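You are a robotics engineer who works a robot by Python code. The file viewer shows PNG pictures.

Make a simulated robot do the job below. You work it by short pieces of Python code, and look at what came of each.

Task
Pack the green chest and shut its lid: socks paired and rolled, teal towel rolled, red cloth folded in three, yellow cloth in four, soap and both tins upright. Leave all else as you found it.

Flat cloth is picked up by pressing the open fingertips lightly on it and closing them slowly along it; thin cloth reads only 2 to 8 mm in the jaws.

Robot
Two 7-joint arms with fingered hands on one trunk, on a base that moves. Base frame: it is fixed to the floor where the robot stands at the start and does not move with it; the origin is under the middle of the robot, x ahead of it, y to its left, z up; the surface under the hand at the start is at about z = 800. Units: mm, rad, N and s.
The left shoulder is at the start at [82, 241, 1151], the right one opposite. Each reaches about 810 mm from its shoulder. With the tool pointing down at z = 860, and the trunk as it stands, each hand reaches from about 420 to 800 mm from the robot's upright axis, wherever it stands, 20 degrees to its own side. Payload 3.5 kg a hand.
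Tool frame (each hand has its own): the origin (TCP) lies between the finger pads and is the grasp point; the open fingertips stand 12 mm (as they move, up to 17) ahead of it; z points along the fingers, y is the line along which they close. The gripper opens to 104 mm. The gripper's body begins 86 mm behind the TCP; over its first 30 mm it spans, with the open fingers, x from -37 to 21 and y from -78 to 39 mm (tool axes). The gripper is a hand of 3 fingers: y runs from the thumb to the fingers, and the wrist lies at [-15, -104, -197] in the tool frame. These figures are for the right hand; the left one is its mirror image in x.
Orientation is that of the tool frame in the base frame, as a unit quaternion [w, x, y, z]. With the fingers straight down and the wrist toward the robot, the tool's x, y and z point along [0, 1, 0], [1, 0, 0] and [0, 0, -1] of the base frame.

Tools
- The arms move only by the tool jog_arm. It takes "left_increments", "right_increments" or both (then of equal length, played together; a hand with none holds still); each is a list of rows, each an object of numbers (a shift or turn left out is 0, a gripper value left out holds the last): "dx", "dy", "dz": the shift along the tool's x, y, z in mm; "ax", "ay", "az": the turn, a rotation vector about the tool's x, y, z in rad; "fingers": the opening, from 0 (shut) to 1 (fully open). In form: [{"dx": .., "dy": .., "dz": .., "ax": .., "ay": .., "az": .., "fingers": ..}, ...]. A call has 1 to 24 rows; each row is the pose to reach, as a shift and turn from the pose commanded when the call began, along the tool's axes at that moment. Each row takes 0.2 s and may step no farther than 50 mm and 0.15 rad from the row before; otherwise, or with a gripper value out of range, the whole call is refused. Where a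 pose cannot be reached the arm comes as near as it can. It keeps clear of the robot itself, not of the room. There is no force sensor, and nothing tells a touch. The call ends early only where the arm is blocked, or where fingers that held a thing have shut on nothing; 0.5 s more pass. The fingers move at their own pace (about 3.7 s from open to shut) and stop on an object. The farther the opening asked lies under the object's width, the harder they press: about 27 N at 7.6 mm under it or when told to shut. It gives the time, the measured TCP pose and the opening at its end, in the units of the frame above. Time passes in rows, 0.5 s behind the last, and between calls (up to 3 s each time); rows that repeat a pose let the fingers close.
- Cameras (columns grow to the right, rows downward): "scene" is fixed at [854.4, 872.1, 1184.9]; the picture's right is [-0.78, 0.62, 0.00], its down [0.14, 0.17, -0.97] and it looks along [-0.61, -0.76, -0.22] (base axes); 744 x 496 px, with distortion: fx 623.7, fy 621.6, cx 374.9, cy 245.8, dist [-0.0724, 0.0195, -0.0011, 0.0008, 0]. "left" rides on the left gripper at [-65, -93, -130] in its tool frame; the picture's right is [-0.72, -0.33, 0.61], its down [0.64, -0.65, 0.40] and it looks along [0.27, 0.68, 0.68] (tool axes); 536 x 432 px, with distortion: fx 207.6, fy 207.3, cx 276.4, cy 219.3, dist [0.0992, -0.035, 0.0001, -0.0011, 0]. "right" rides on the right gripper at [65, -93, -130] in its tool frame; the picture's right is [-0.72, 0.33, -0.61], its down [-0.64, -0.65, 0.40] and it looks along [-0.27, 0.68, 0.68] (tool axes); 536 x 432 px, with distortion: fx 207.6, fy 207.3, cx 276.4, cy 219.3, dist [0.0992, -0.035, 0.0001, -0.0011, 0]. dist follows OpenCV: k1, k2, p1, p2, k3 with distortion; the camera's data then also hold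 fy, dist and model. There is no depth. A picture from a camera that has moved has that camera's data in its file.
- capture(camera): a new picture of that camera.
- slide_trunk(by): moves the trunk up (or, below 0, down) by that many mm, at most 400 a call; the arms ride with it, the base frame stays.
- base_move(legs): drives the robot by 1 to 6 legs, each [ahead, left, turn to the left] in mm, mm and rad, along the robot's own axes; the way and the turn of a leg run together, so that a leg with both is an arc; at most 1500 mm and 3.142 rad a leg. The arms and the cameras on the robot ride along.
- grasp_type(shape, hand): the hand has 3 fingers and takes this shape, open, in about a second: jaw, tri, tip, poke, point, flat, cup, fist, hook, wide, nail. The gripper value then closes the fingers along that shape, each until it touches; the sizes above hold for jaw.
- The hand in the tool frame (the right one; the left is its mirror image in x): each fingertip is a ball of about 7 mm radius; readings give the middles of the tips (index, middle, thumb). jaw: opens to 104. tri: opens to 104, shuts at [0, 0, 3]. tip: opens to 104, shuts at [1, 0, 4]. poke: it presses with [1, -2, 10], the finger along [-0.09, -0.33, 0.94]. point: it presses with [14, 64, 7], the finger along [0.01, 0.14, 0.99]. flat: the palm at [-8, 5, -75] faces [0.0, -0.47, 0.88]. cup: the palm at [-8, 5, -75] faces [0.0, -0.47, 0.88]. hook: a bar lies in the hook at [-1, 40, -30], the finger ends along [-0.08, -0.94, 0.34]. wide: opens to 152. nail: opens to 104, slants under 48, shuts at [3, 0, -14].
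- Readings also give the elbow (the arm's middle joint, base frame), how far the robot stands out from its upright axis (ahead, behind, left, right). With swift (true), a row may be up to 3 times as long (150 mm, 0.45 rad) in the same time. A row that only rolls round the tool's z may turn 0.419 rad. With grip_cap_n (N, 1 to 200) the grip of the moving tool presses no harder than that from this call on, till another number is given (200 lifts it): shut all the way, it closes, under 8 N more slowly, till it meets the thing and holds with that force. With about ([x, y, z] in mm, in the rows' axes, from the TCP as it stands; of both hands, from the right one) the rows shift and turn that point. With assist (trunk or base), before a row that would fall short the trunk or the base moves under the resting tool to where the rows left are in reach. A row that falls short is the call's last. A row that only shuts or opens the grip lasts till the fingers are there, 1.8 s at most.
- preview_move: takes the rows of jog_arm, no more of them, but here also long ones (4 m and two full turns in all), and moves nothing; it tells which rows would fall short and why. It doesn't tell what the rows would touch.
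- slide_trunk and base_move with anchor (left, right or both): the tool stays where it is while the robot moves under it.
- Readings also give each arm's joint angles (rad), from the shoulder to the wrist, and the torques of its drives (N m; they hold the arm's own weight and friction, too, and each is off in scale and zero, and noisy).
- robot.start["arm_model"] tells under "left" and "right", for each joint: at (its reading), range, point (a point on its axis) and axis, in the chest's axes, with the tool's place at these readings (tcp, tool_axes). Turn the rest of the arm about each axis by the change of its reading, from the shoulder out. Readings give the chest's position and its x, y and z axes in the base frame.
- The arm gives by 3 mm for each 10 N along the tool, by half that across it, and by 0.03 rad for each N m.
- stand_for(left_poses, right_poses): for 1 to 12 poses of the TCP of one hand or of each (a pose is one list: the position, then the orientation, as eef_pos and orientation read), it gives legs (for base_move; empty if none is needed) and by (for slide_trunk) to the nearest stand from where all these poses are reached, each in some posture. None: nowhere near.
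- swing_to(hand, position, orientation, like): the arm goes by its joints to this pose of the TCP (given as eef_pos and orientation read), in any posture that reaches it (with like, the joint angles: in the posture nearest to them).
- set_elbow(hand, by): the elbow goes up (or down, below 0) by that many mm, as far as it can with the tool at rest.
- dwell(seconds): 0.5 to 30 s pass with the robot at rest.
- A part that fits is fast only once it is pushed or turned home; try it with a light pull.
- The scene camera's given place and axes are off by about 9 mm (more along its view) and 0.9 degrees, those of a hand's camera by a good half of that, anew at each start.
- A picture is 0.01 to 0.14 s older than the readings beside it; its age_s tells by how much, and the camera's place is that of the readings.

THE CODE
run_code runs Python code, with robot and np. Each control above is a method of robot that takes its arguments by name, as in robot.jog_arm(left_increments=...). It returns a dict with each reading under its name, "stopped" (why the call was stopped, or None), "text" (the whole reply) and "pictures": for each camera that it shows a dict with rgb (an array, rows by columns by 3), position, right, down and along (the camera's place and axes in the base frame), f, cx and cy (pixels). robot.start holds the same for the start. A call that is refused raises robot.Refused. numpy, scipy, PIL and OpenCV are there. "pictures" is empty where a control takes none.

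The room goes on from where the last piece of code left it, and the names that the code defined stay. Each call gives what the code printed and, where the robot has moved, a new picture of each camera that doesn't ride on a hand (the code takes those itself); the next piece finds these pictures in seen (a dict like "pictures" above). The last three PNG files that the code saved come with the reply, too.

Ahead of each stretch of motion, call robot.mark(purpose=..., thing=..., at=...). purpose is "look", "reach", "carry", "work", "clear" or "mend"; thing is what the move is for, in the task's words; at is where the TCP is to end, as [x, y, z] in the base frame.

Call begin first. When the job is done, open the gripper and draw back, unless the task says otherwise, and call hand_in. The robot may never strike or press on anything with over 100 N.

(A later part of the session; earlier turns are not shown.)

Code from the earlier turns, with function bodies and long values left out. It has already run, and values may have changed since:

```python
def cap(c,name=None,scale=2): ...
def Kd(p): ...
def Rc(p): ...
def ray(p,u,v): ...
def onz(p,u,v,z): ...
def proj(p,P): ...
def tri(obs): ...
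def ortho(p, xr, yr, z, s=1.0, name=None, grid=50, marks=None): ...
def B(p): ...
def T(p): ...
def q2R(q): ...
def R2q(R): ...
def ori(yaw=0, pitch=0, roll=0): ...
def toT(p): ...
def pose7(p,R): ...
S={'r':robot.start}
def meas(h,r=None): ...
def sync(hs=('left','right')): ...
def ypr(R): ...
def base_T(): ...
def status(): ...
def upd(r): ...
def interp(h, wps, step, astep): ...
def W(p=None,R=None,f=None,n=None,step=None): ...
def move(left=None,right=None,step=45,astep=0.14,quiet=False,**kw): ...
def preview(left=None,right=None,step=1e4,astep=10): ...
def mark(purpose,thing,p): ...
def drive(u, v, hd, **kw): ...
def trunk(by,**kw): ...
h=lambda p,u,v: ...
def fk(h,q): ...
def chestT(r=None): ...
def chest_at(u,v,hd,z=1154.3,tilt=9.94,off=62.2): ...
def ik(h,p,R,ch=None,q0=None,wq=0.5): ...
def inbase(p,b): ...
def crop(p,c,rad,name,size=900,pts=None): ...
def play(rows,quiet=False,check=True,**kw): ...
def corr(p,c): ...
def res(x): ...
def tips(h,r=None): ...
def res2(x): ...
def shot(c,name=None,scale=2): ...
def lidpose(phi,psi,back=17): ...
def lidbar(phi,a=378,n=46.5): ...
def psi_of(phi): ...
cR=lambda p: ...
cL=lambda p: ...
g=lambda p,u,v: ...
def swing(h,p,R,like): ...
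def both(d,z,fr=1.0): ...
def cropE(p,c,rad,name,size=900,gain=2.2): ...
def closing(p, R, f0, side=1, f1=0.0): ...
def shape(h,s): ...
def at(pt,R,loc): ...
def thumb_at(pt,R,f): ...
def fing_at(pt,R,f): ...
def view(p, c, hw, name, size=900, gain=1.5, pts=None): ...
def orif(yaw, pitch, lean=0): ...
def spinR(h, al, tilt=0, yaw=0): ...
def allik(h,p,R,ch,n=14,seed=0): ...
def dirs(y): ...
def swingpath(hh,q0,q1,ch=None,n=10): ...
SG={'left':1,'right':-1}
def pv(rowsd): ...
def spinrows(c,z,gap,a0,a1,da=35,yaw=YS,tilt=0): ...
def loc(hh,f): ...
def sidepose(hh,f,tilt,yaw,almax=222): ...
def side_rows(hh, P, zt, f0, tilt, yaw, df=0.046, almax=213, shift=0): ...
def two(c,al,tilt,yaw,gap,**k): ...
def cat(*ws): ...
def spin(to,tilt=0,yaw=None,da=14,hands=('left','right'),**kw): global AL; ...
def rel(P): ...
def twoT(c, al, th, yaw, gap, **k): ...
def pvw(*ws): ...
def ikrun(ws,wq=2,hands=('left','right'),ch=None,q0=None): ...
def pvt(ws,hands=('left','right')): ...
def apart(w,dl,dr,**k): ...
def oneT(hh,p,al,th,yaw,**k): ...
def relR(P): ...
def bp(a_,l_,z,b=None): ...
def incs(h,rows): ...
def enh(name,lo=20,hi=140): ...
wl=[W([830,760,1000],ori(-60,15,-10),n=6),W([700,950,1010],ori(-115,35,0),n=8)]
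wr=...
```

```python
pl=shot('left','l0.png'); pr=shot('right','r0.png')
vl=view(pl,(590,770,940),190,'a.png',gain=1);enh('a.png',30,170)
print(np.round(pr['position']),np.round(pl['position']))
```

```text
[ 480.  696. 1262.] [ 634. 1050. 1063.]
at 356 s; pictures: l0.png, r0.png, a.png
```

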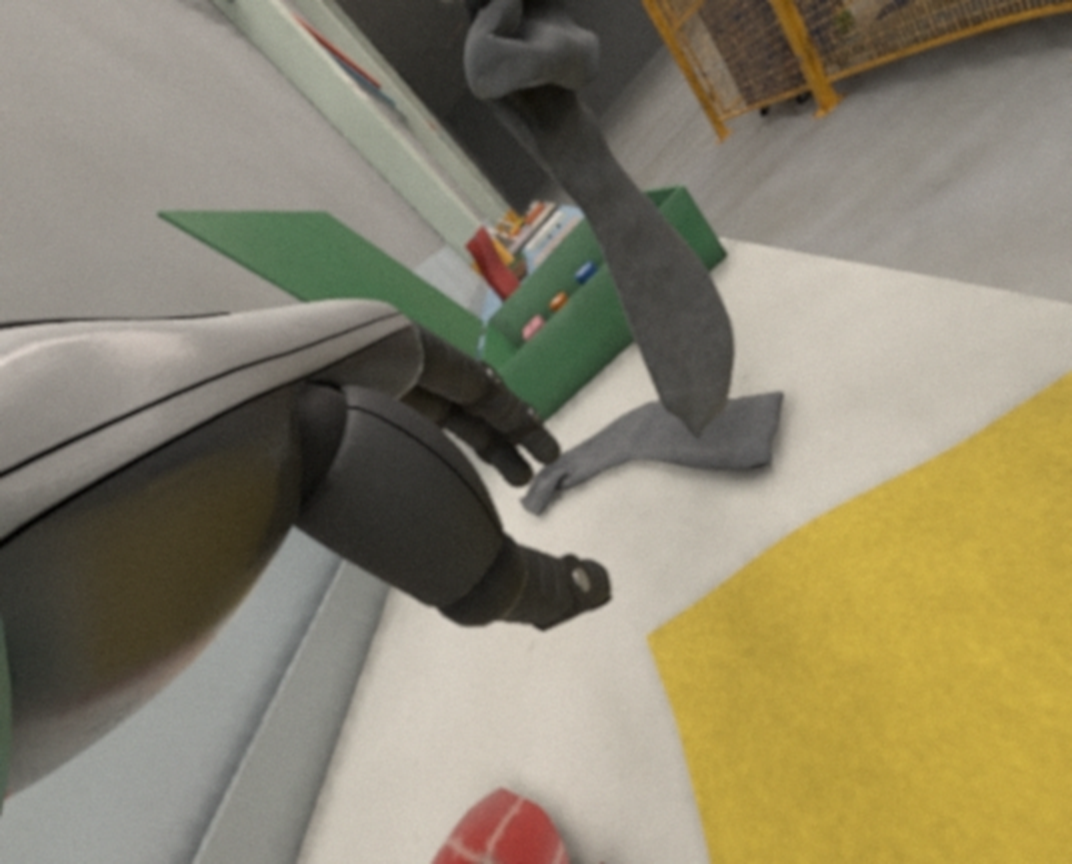

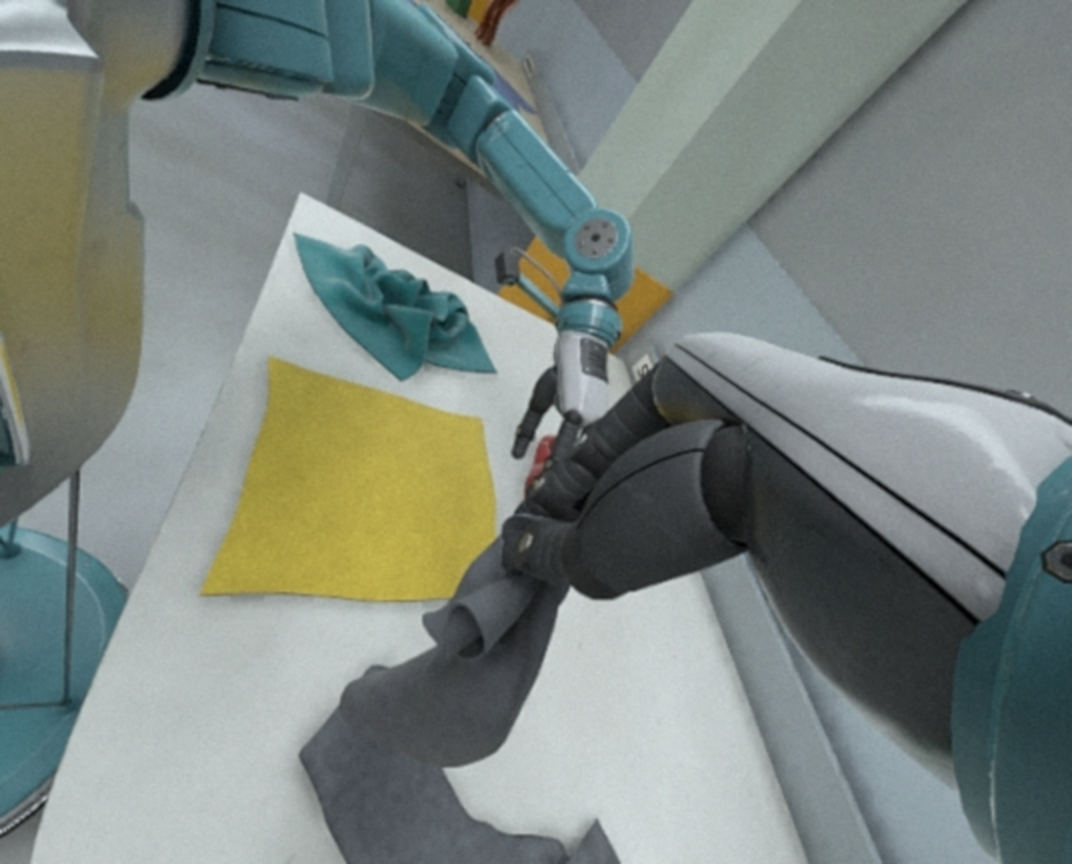

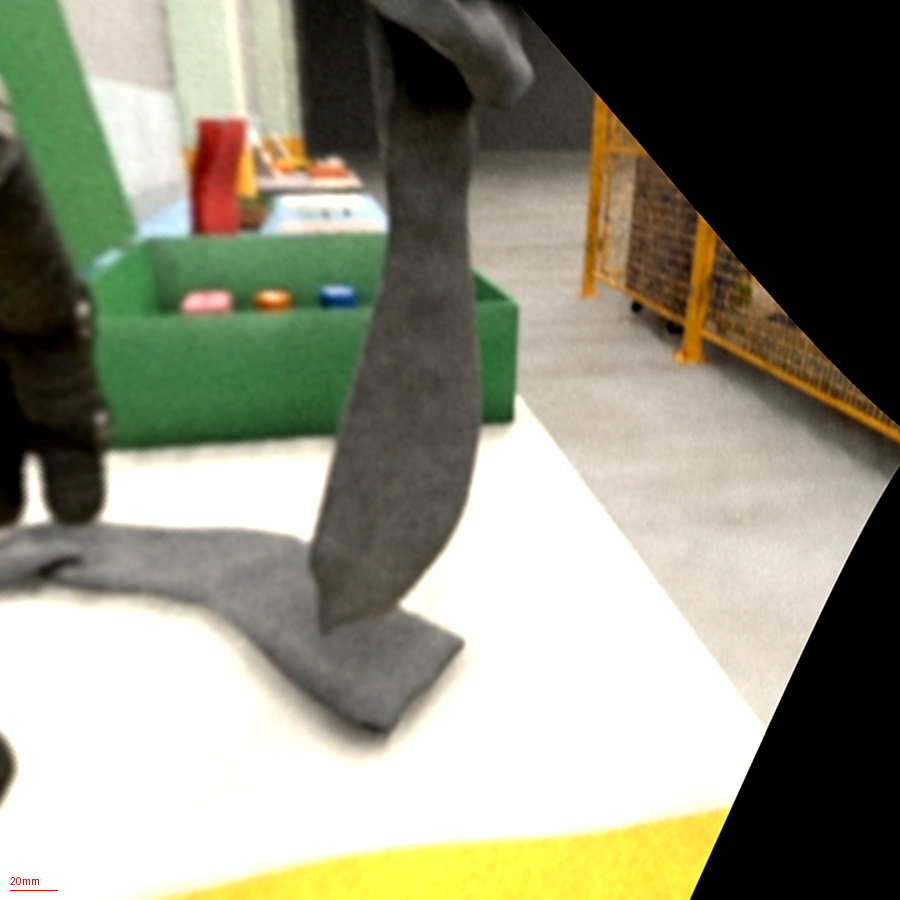

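```python
for a_,b_ in (((698,435),(375,667)),((698,435),(342,705)),((730,385),(342,705)),((663,405),(405,663)),((663,405),(375,667)),((783,392),(301,757)),((720,410),(342,705))):
    X,e=tri([(pl,a_[0]/2,a_[1]/2),(pr,b_[0]/2,b_[1]/2)]);print(a_,b_,X.round(),e)
print(onz(pl,783/2,392/2,806).round(),onz(pl,768/2,464/2,808).round())
vr=view(pr,(600,770,860),110,'b.png',gain=1);enh('b.png',50,140)
```

```text
(698, 435) (375, 667) [630. 774. 848.] [array([12.2, -4.3]), array([11.4,  0.5])]
(698, 435) (342, 705) [622. 751. 829.] [array([16.5, -6.5]), array([17.7, -0. ])]
(730, 385) (342, 705) [596. 748. 853.] [array([ 5.9, -2.2]), array([6. , 0.7])]
(663, 405) (405, 663) [638. 768. 887.] [array([10.2, -3.5]), array([9.8, 0.2])]
(663, 405) (375, 667) [627. 767. 883.] [array([17.1, -6.9]), array([17.5, -0.1])]
(783, 392) (301, 757) [575. 726. 803.] [array([-0.8,  0.3]), array([-0.8, -0.2])]
(720, 410) (342, 705) [608. 750. 838.] [array([10. , -3.8]), array([10.3,  0.8])]
[575. 730. 806.] [623. 791. 808.]
at 356 s; pictures: b.png
```

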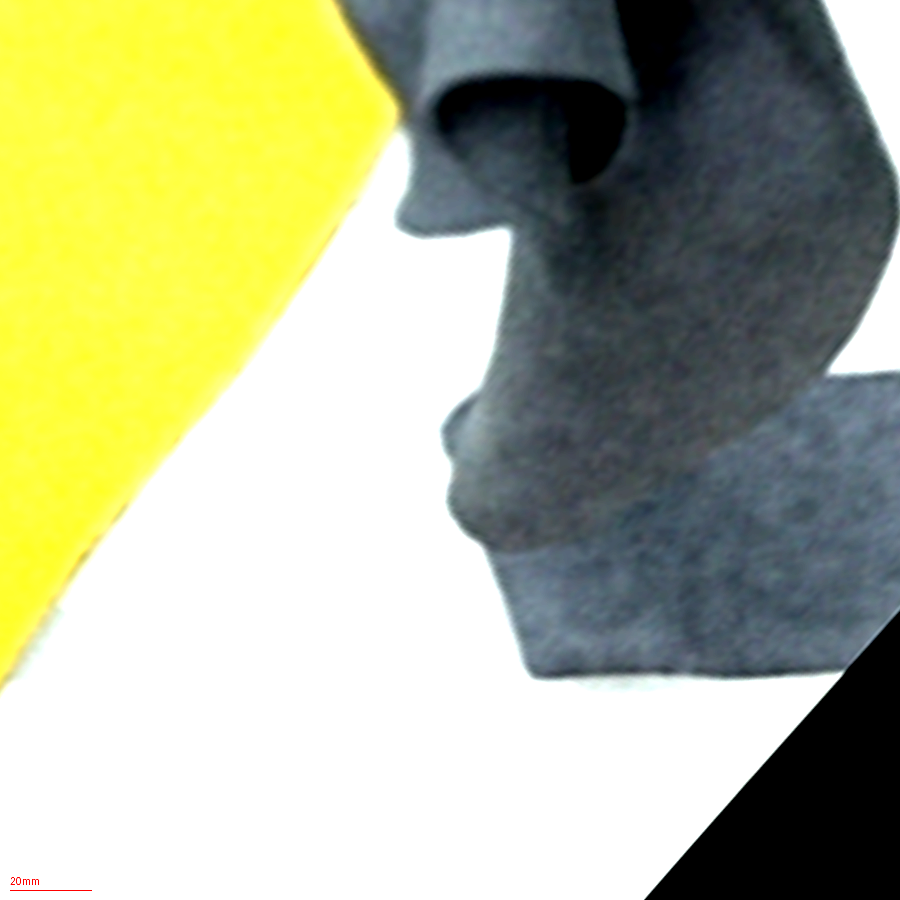

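```python
ws=[W([560,792,1118],n=3),W([578,769,1089],n=3),W([630,702,1010],ori(60,8,5),n=5),W([684,636,928],ori(55,10,5),n=5)]
mark('mend','socks',[770,610,850])
move(right=ws)
pl=shot('left','l0.png'); pr=shot('right','r0.png')
ortho(pl,(500,900),(480,880),808,2.2,'a.png');enh('a.png',30,170)
```

```text
t 360.2 stopped None base [203.8 900.8 -36.5] chest [ 250.  868. 1159.] trunk [-252.0, 502.0]
  left [699.7 920.  980.6] [-88.1  19.9  -0.1] w 46.0 err [-0.3 -0.   0.6] elb [ 550. 1315. 1114.] q [ 2.26  1.85 -2.09  2.25  2.02 -0.79 -0.7 ]
  right [683.2 636.1 928.3] [55.   9.9  5. ] w 0.0 err [-0.8  0.1  0.3] elb [ 353.  476. 1093.] q [ 1.51  0.14 -1.32  1.02  1.92 -1.12 -0.87]
at 360 s; pictures: scene, l0.png, r0.png, a.png
```

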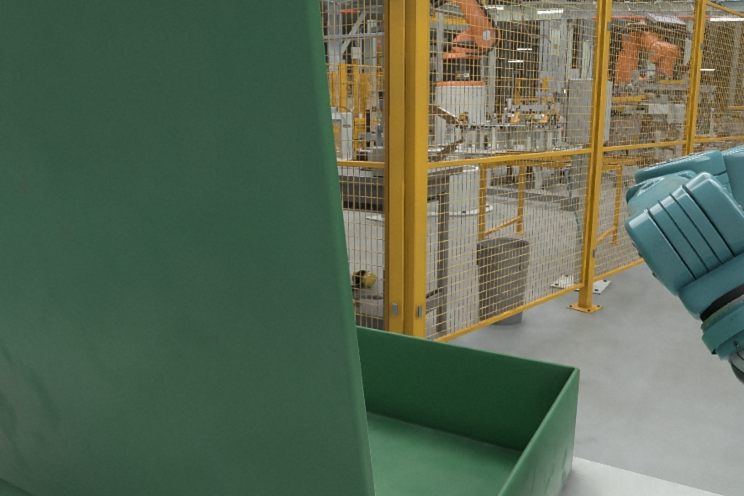

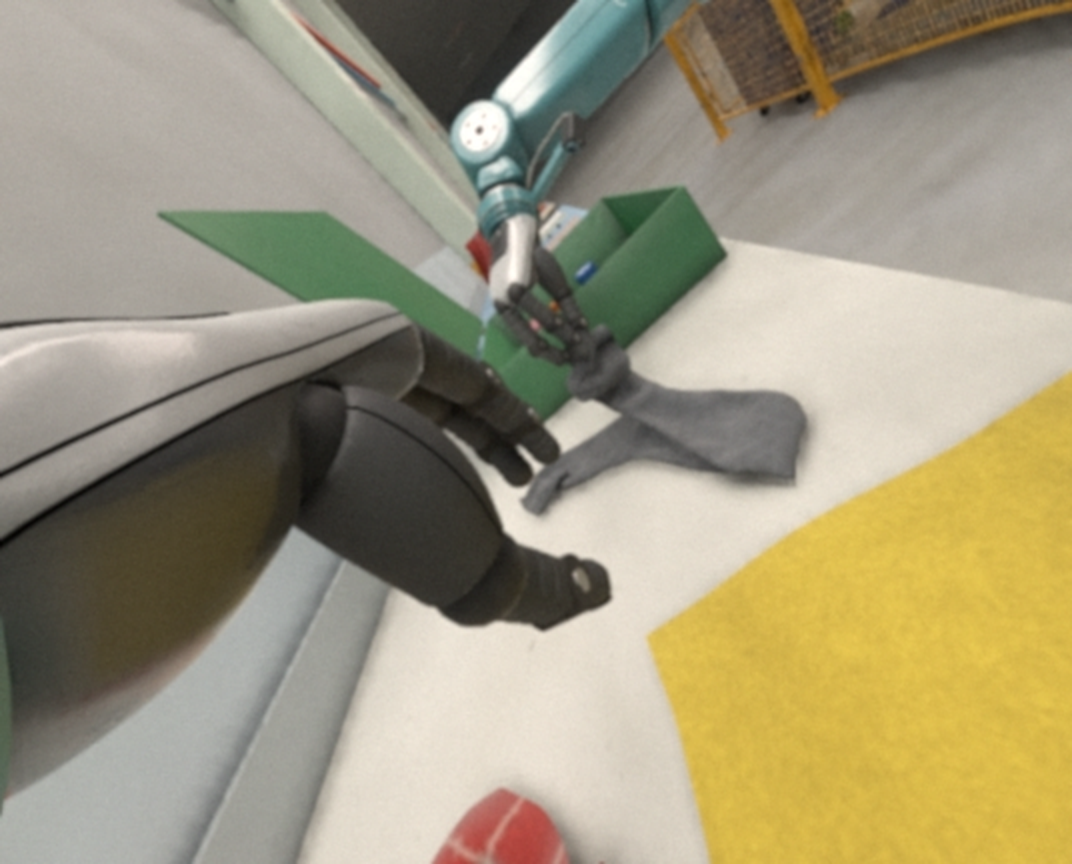

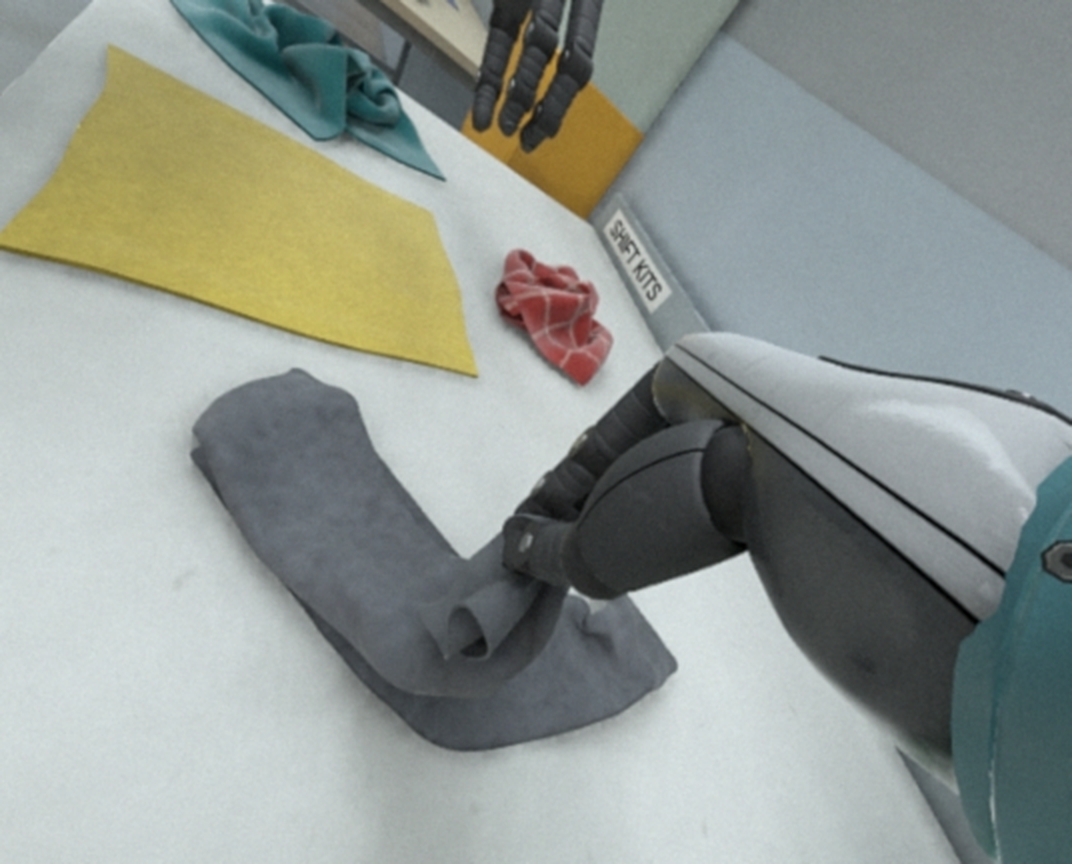

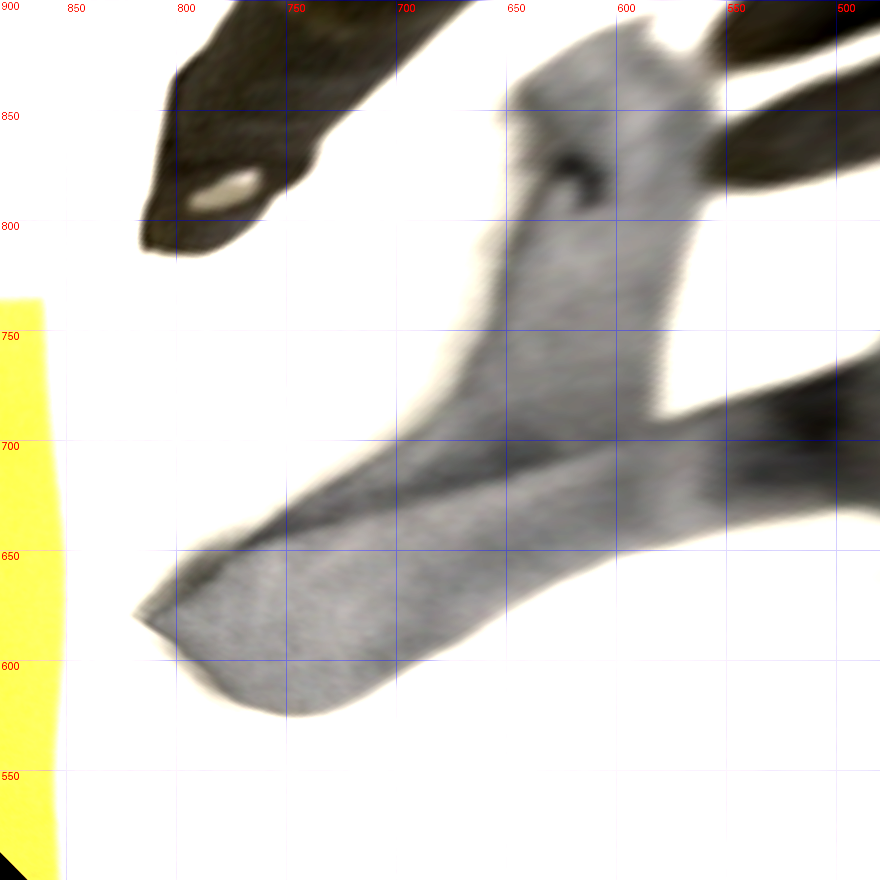

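```python
ws=[W([735,612,878],ori(48,11,5),n=3),W([778,607,842],ori(40,12,5),n=3)]
move(right=ws,quiet=True)
mark('clear','socks',[790,600,900])
move(right=[W([785,606,838],f=0.5,n=8),W([795,600,895],n=3)])
pl=shot('left','l0.png'); pr=shot('right','r0.png')
```

```text
PREVIEW (N=6,k=1): right hand would fall short: row 4, 5, 6 (row 4: the arm is stretched; short by 10.0 mm and 0.017 rad; the last pose is in reach with the trunk moved by -150.0 mm; with assist the robot looks for a place from which the rows are in reach)
right fingertips at the last pose, as now bent (base frame): [[524.0, 839.0, 839.0], [537.0, 833.0, 838.0], [520.0, 825.0, 836.0]]
Traceback (most recent call last):
  File "code153", line 2, in <module>
    move(right=ws,quiet=True)
    ~~~~^^^^^^^^^^^^^^^^^^^^^
  File "code4", line 69, in move
    return play(rows,quiet,**kw)
  File "code17", line 12, in play
    print('PREVIEW (N=%d,k=%d):'%(N,k),t);raise RuntimeError('would fall short')
                                          ^^^^^^^^^^^^^^^^^^^^^^^^^^^^^^^^^^^^^^
RuntimeError: would fall short
at 360 s; pictures: scene
```

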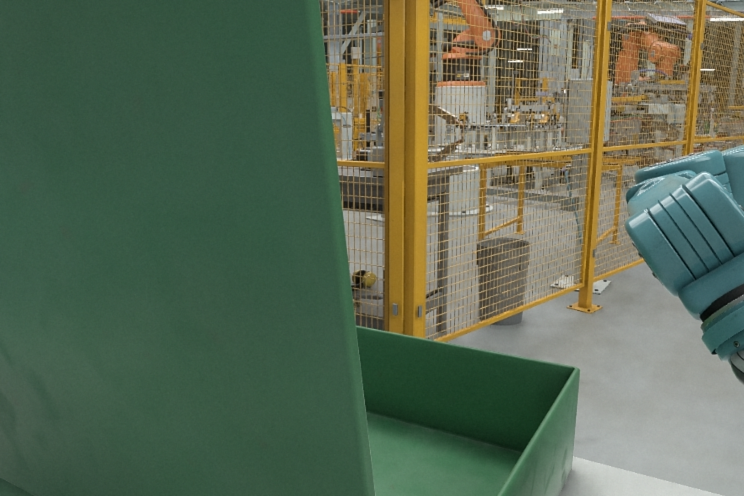

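```python
mark('mend','socks',[775,608,846])
ws=[W([730,612,882],ori(42,13,-6),n=3),W([772,608,846],ori(28,17,-8),n=3),W([776,607,843],f=0.5,n=8),W([778,603,898],ori(20,17,-6),n=3)]
move(right=ws)
pl=shot('left','l0.png'); pr=shot('right','r0.png')
```

```text
t 365.0 stopped None base [203.8 900.8 -36.5] chest [ 251.  868. 1158.] trunk [-252.0, 502.0]
  left [700.  920.  980.4] [-88.1  19.9  -0.1] w 46.0 err [ 0.  -0.   0.4] elb [ 550. 1315. 1113.] q [ 2.26  1.85 -2.09  2.25  2.02 -0.79 -0.7 ]
  right [777.8 603.6 898.5] [20.  17.  -5.9] w 51.5 err [-0.2  0.6  0.5] elb [ 359.  484. 1091.] q [ 1.53  0.11 -1.56  1.1   1.2  -0.53  0.1 ]
at 365 s; pictures: scene, l0.png, r0.png
```

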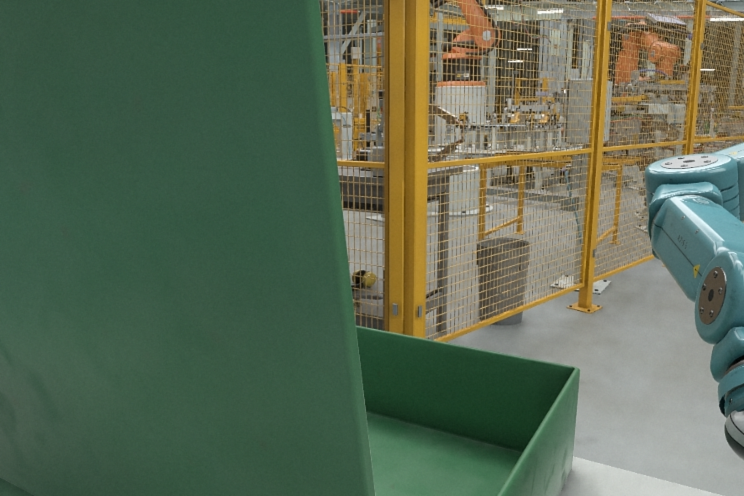

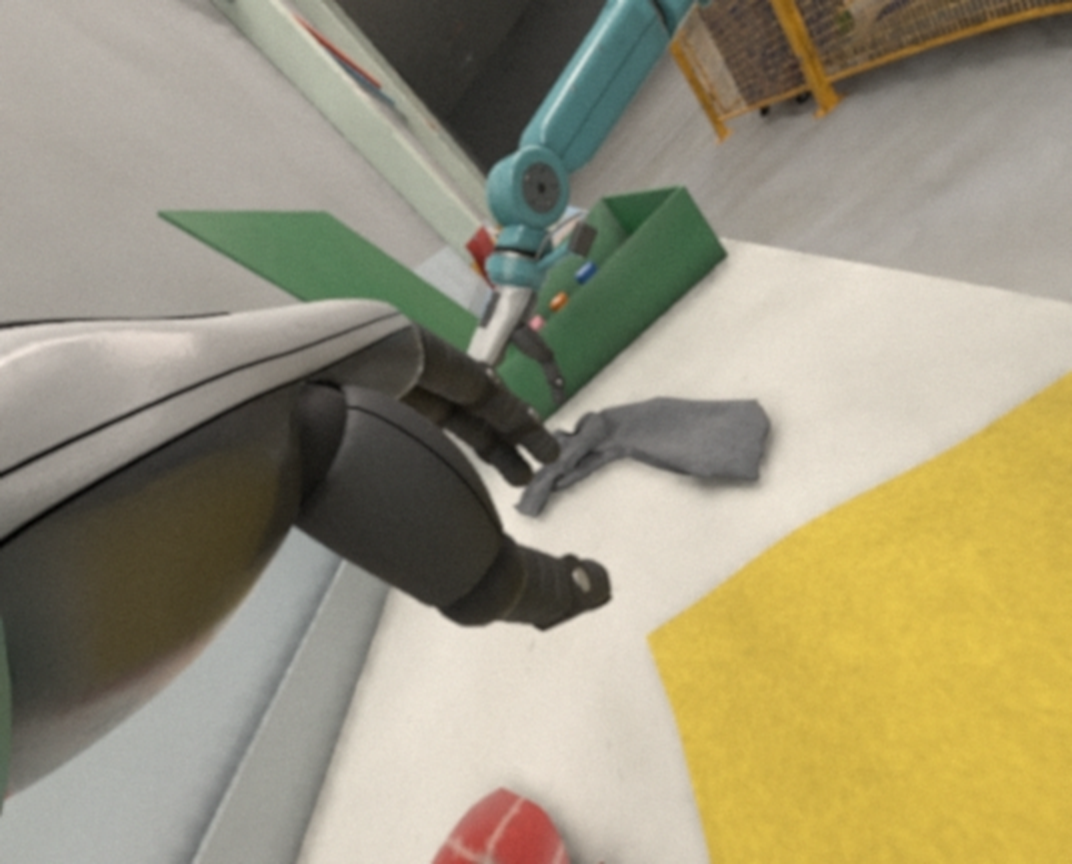

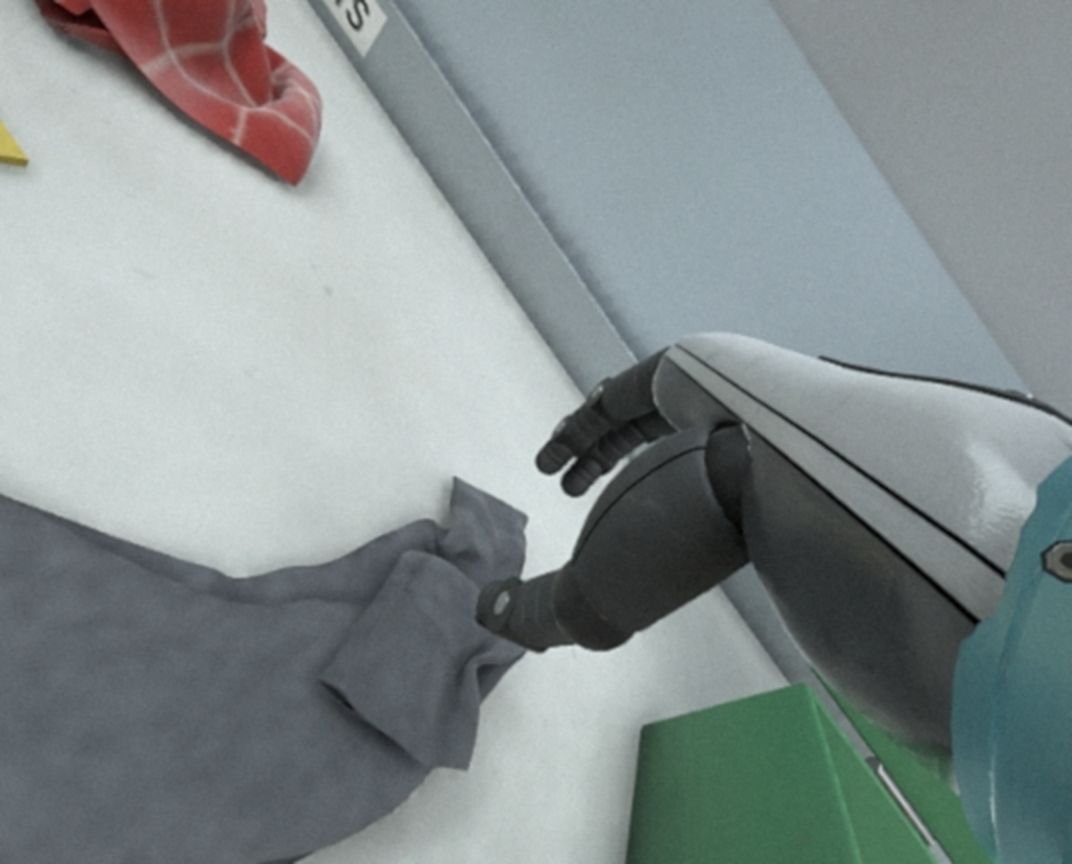

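```python
ortho(pl,(520,820),(540,840),808,3,'a.png');enh('a.png',30,170)
YS=-52.;fw,lf=dirs(YS);c=np.array([645.,712,0])
qR,e,_=ik('right',c-lf*75+[0,0,925],spinR('right',189,35,YS),None,[1.0,0.6,-1.3,2.0,0.2,-0.4,2.0]);print(qR.round(2),e)
swingpath('right',S['r']['right_joint angles'],qR,n=5)
qL,e,_=ik('left',c+lf*75+[0,0,925],spinR('left',189,35,YS),None,[1.3,0.85,-1.6,1.9,0.4,-0.1,1.9]);print(qL.round(2),e)
swingpath('left',S['r']['left_joint angles'],qL,n=5)
for hh in SG:
    w={hh:W(c+lf*75*SG[hh]+[0,0,925],spinR(hh,189,35,YS))}
    rows=interp(hh,[w[hh]],45,0.14);print(hh,len(rows),pvt([{hh:W(r_[0],r_[1])} for r_ in rows],(hh,)))
    ikrun([{hh:W(r_[0],r_[1])} for r_ in rows[1::2]+rows[-1:]],hands=(hh,))
```

```text
[ 0.88  0.57 -1.27  2.27 -0.06 -1.09  2.08] 0.0020677747668879417
0.0 tcp [778. 603. 899.] cam [634. 634. 989.] wr [ 628.  555. 1057.] fing [832. 623. 916.]
0.2 tcp [729. 634. 860.] cam [599. 665. 970.] wr [ 590.  576. 1025.] fing [786. 644. 874.]
0.4 tcp [686. 656. 844.] cam [567. 689. 965.] wr [ 544.  595. 1006.] fing [745. 654. 856.]
0.6 tcp [650. 669. 850.] cam [537. 705. 975.] wr [494. 612. 999.] fing [707. 654. 861.]
0.8 tcp [619. 673. 877.] cam [ 503.  708. 1000.] wr [ 440.  625. 1002.] fing [670. 643. 888.]
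1.0 tcp [586. 666. 925.] cam [ 462.  698. 1040.] wr [ 382.  635. 1013.] fing [627. 622. 933.]
[ 1.77  1.14 -2.09  1.77  0.    0.46  2.33] 0.0035341214801886942
0.0 tcp [701. 920. 981.] cam [ 631. 1049. 1071.] wr [ 710. 1086. 1130.] fing [ 702.  864. 1001.]
0.2 tcp [779. 905. 967.] cam [ 672.  999. 1064.] wr [ 734. 1065. 1117.] fing [804. 854. 987.]
0.4 tcp [828. 868. 975.] cam [ 705.  955. 1061.] wr [ 755. 1040. 1099.] fing [ 863.  828. 1001.]
0.6 tcp [827. 816. 982.] cam [ 717.  922. 1061.] wr [ 771. 1011. 1075.] fing [ 865.  781. 1013.]
0.8 tcp [778. 771. 968.] cam [ 710.  903. 1056.] wr [ 780.  980. 1046.] fing [816. 731. 993.]
1.0 tcp [704. 758. 925.] cam [ 703.  887. 1040.] wr [ 783.  948. 1013.] fing [736. 708. 933.]
left 8 every row is in reach
left [ 2.2   1.66 -2.18  2.15  2.17 -0.63 -0.59] 0.0 elb [ 593. 1290. 1139.] wr [ 734. 1050. 1107.] cam [ 646. 1007. 1069.]
left [ 2.08  1.47 -2.19  2.03  2.46 -0.51 -0.63] 0.0 elb [ 633. 1255. 1157.] wr [ 755. 1015. 1080.] cam [ 664.  965. 1064.]
left [ 1.87  1.3  -2.09  1.9   2.78 -0.46 -0.7 ] 0.0 elb [ 663. 1216. 1154.] wr [ 772.  981. 1048.] cam [ 683.  925. 1054.]
left [ 1.52  1.18 -1.77  1.77  2.84 -0.48 -0.57] 0.0 elb [ 679. 1185. 1119.] wr [ 783.  948. 1012.] cam [ 703.  887. 1040.]
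left [ 1.52  1.18 -1.77  1.77  2.84 -0.48 -0.57] 0.0 elb [ 679. 1185. 1119.] wr [ 783.  948. 1012.] cam [ 703.  887. 1040.]
right 10 every row is in reach
right [ 1.36  0.26 -1.37  1.42  0.82 -0.64  0.57] 0.1 elb [ 318.  456. 1049.] wr [ 578.  560. 1048.] cam [599. 650. 998.]
right [ 1.16  0.35 -1.21  1.68  0.56 -0.76  0.9 ] 0.0 elb [ 277.  451. 1003.] wr [ 528.  571. 1038.] cam [ 565.  665. 1008.]
right [ 0.95  0.4  -1.06  1.9   0.36 -0.88  1.18] 0.0 elb [237. 461. 960.] wr [ 478.  588. 1028.] cam [ 531.  678. 1019.]
right [ 0.73  0.41 -0.95  2.1   0.18 -0.99  1.41] 0.0 elb [198. 486. 921.] wr [ 429.  609. 1019.] cam [ 496.  689. 1030.]
right [ 0.5   0.38 -0.87  2.27 -0.   -1.08  1.61] 0.0 elb [158. 523. 889.] wr [ 382.  635. 1013.] cam [ 462.  698. 1040.]
right [ 0.5   0.38 -0.87  2.27 -0.   -1.08  1.61] 0.0 elb [158. 523. 889.] wr [ 382.  635. 1013.] cam [ 462.  698. 1040.]
at 365 s; pictures: scene, a.png
```

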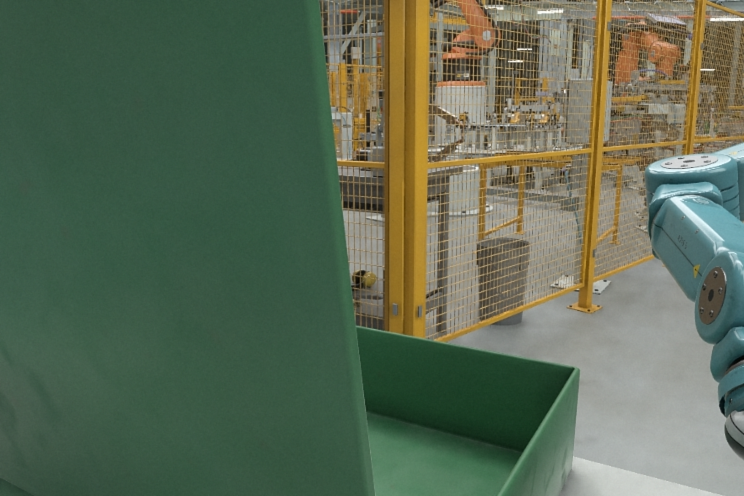

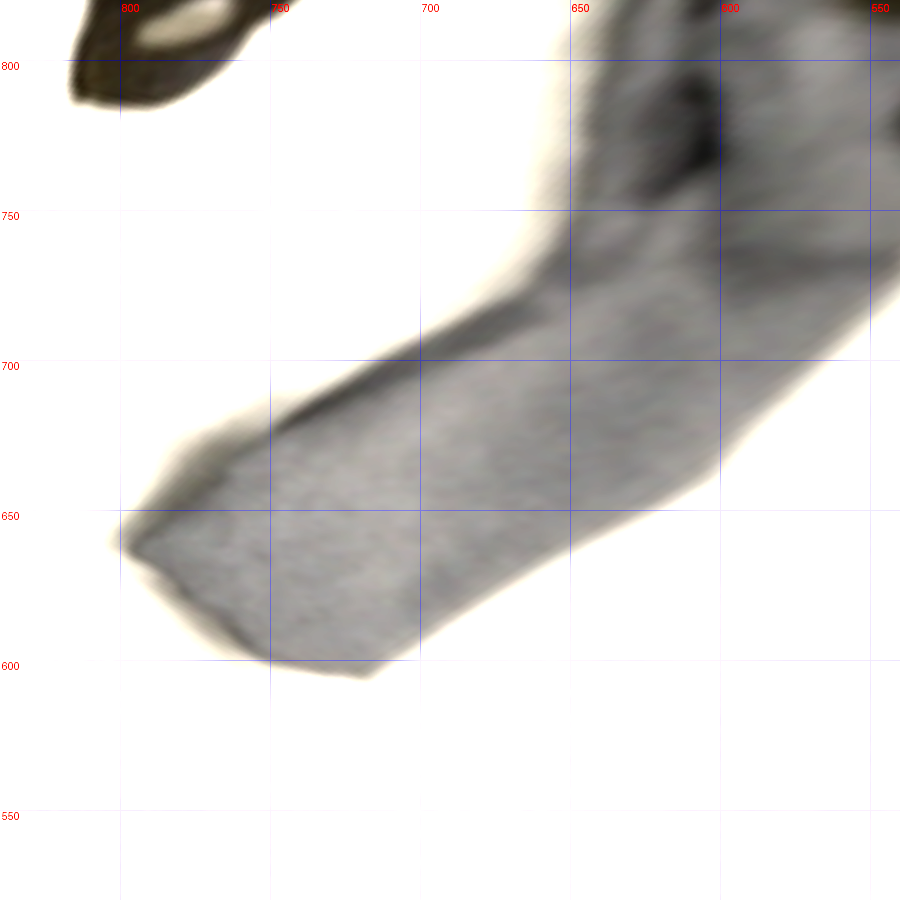

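```python
YS=-56.;fw,lf=dirs(YS);c=np.array([648.,705,0])
mark('reach','socks',c-lf*70+[0,0,925])
move(right=[W([720,620,935],ori(-5,15,15),n=4),W(c-lf*70+[0,0,925],spinR('right',189,38,YS),f=0.55,n=8)])
mark('reach','socks',c+lf*70+[0,0,925])
qL,e,_=ik('left',c+lf*70+[0,0,925],spinR('left',189,38,YS),None,[1.35,0.95,-1.65,1.77,-0.2,0.5,2.2],wq=6);print(qL.round(2),e)
swing('left',c+lf*70+[0,0,925],spinR('left',189,38,YS),qL)
pl=shot('left','l0.png'); pr=shot('right','r0.png')
ortho(pl,(540,780),(600,840),808,3,'a.png');enh('a.png',30,170)
ortho(pr,(540,780),(600,840),808,3,'b.png');enh('b.png',30,170)
```

```text
t 367.9 stopped None base [203.8 900.8 -36.5] chest [ 251.  868. 1158.] trunk [-252.0, 502.0]
  left [700.1 919.9 980.4] [-88.1  19.9  -0.1] w 46.0 err [ 0.1 -0.1  0.4] elb [ 550. 1315. 1113.] q [ 2.26  1.85 -2.09  2.25  2.02 -0.79 -0.7 ]
  right [590.1 666.3 925.1] [-50.6   7.   51.7] w 55.8 err [0.1 0.4 0.1] elb [195. 472. 931.] q [ 0.78  0.46 -1.16  2.27 -0.08 -1.24  1.94]
[ 1.62  1.1  -1.85  1.7  -0.32  0.53  2.58] 0.28078219271875193
goal [ 1.62  1.1  -1.85  1.7  -0.32  0.53  2.58] 0.0 path [[813.0, 899.0, 980.0], [852.0, 834.0, 1007.0], [798.0, 763.0, 996.0]]
t 371.9 stopped None base [203.8 900.8 -36.5] chest [ 251.  868. 1159.] trunk [-252.0, 502.0]
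  left [706.8 743.6 924.8] [-61.7   7.  -51.5] w 46.0 err [0. 0. 0.] elb [ 689. 1161. 1127.] q [ 1.61  1.1  -1.84  1.7  -0.33  0.53  2.59]
  right [589.8 666.2 925.1] [-50.5   7.2  51.6] w 55.8 err [-0.1  0.3  0.1] elb [196. 469. 934.] q [ 0.79  0.47 -1.18  2.27 -0.08 -1.24  1.96]
at 372 s; pictures: scene, r0.png, a.png, b.png
```

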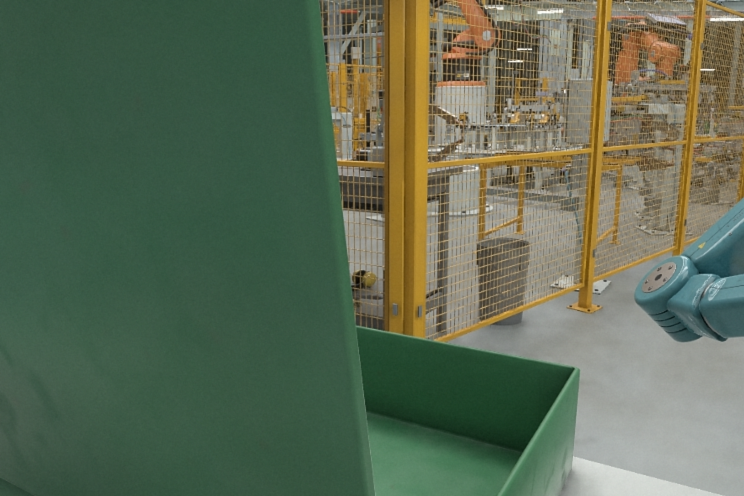

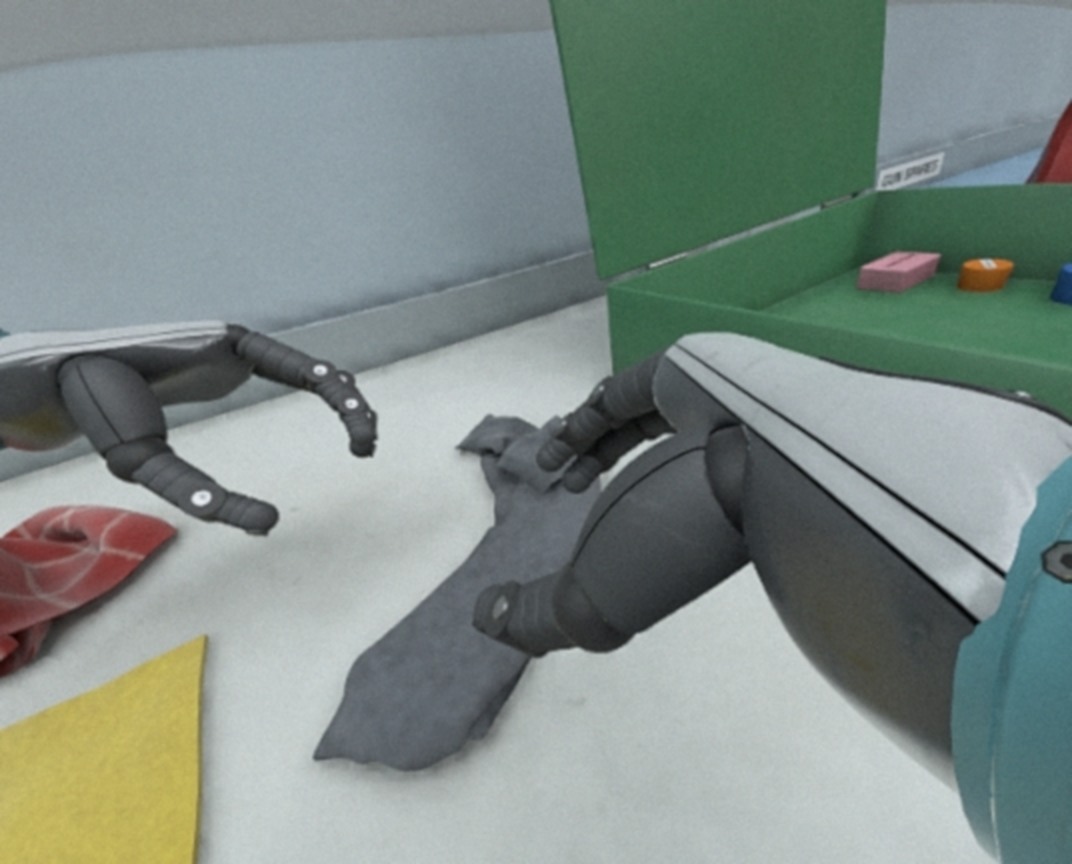

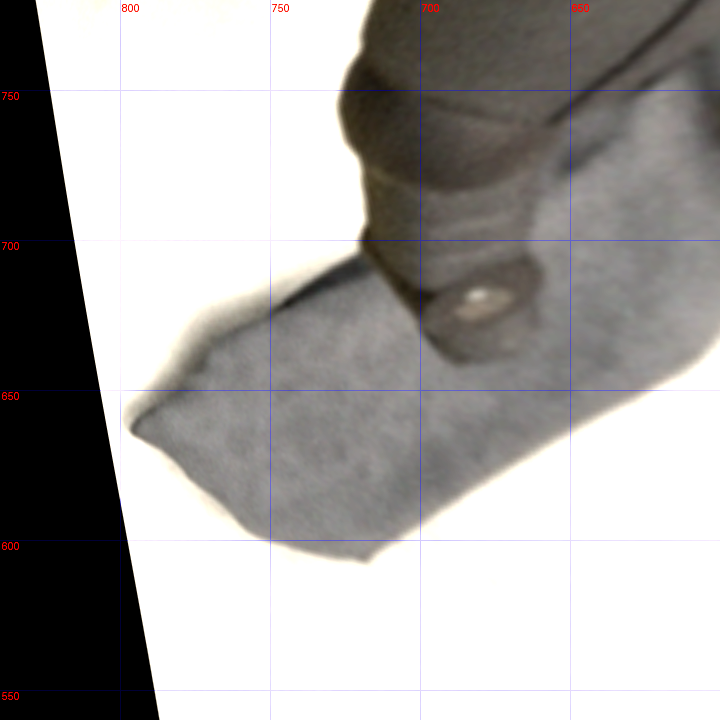

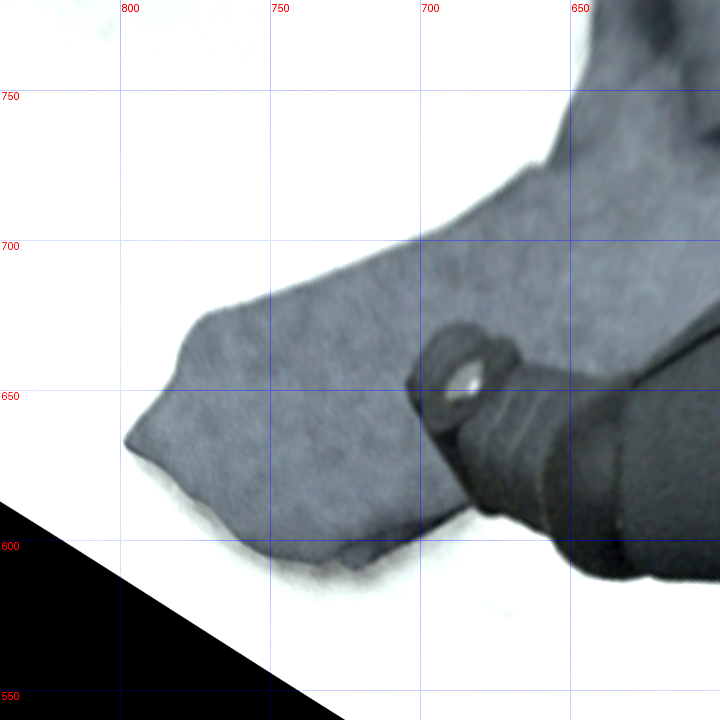

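```python
YS=-59.;fw,lf=dirs(YS);c=np.array([650.,709,0]);F0=0.54;TL=36
PP={hh:c+lf*SG[hh]*24.5 for hh in SG};ZT={'left':809.6,'right':809.4}
SR={hh:side_rows(hh,PP[hh],ZT[hh],F0,TL,YS) for hh in SG}
t=pvt([{hh:SR[hh][i] for hh in SG} for i in (0,6,-1)]);print(t)
ikrun([{hh:SR[hh][i] for hh in SG} for i in (0,-1)])
assert 'fall short' not in t
mark('reach','socks',SR['left'][0]['p'])
move(**{hh:[W(SR[hh][0]['p']+[0,0,35],SR[hh][0]['R'],f=F0,n=4),W(SR[hh][0]['p']+[0,0,11],n=2),W(SR[hh][0]['p']+[0,0,.5],n=2)] for hh in SG},grip_cap_n=18)
print(tips('left').round(1),tips('right').round(1))
pl=shot('left','l0.png'); pr=shot('right','r0.png')
```

```text
every row is in reach
left [ 1.23  0.92 -1.68  1.49 -0.21  0.54  2.26] 0.0 elb [ 685. 1122. 1052.] wr [772. 900. 906.] cam [683. 849. 932.]
left [ 1.1   0.81 -1.51  1.25 -0.16  0.91  1.84] 0.0 elb [ 676. 1100. 1021.] wr [800. 895. 876.] cam [699. 874. 896.]
right [ 0.64  0.31 -1.28  1.87 -0.44 -0.97  2.15] 0.0 elb [198. 526. 895.] wr [425. 691. 905.] cam [511. 746. 931.]
right [ 0.69  0.4  -1.35  1.81 -0.69 -0.7   2.13] 0.0 elb [189. 502. 907.] wr [415. 663. 876.] cam [481. 743. 896.]
t 374.0 stopped None base [203.8 900.8 -36.5] chest [ 250.  868. 1159.] trunk [-252.0, 502.0]
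  left [669.9 721.8 817.8] [-64.6   7.6 -53.8] w 56.6 err [-0.4  0.1  1.3] elb [ 686. 1122. 1054.] q [ 1.24  0.92 -1.69  1.5  -0.2   0.53  2.26]
  right [628.9 697.6 818.3] [-53.3   7.9  53.7] w 55.8 err [-0.4  0.5  2. ] elb [196. 530. 893.] q [ 0.62  0.3  -1.25  1.87 -0.44 -0.97  2.12]
[[677.7 687.9 824.7]
 [687.4 690.3 811.3]
 [652.3 752.5 812.2]] [[654.5 674.  825.9]
 [649.1 665.2 812.6]
 [610.9 728.5 812.9]]
at 374 s; pictures: scene, l0.png, r0.png
```

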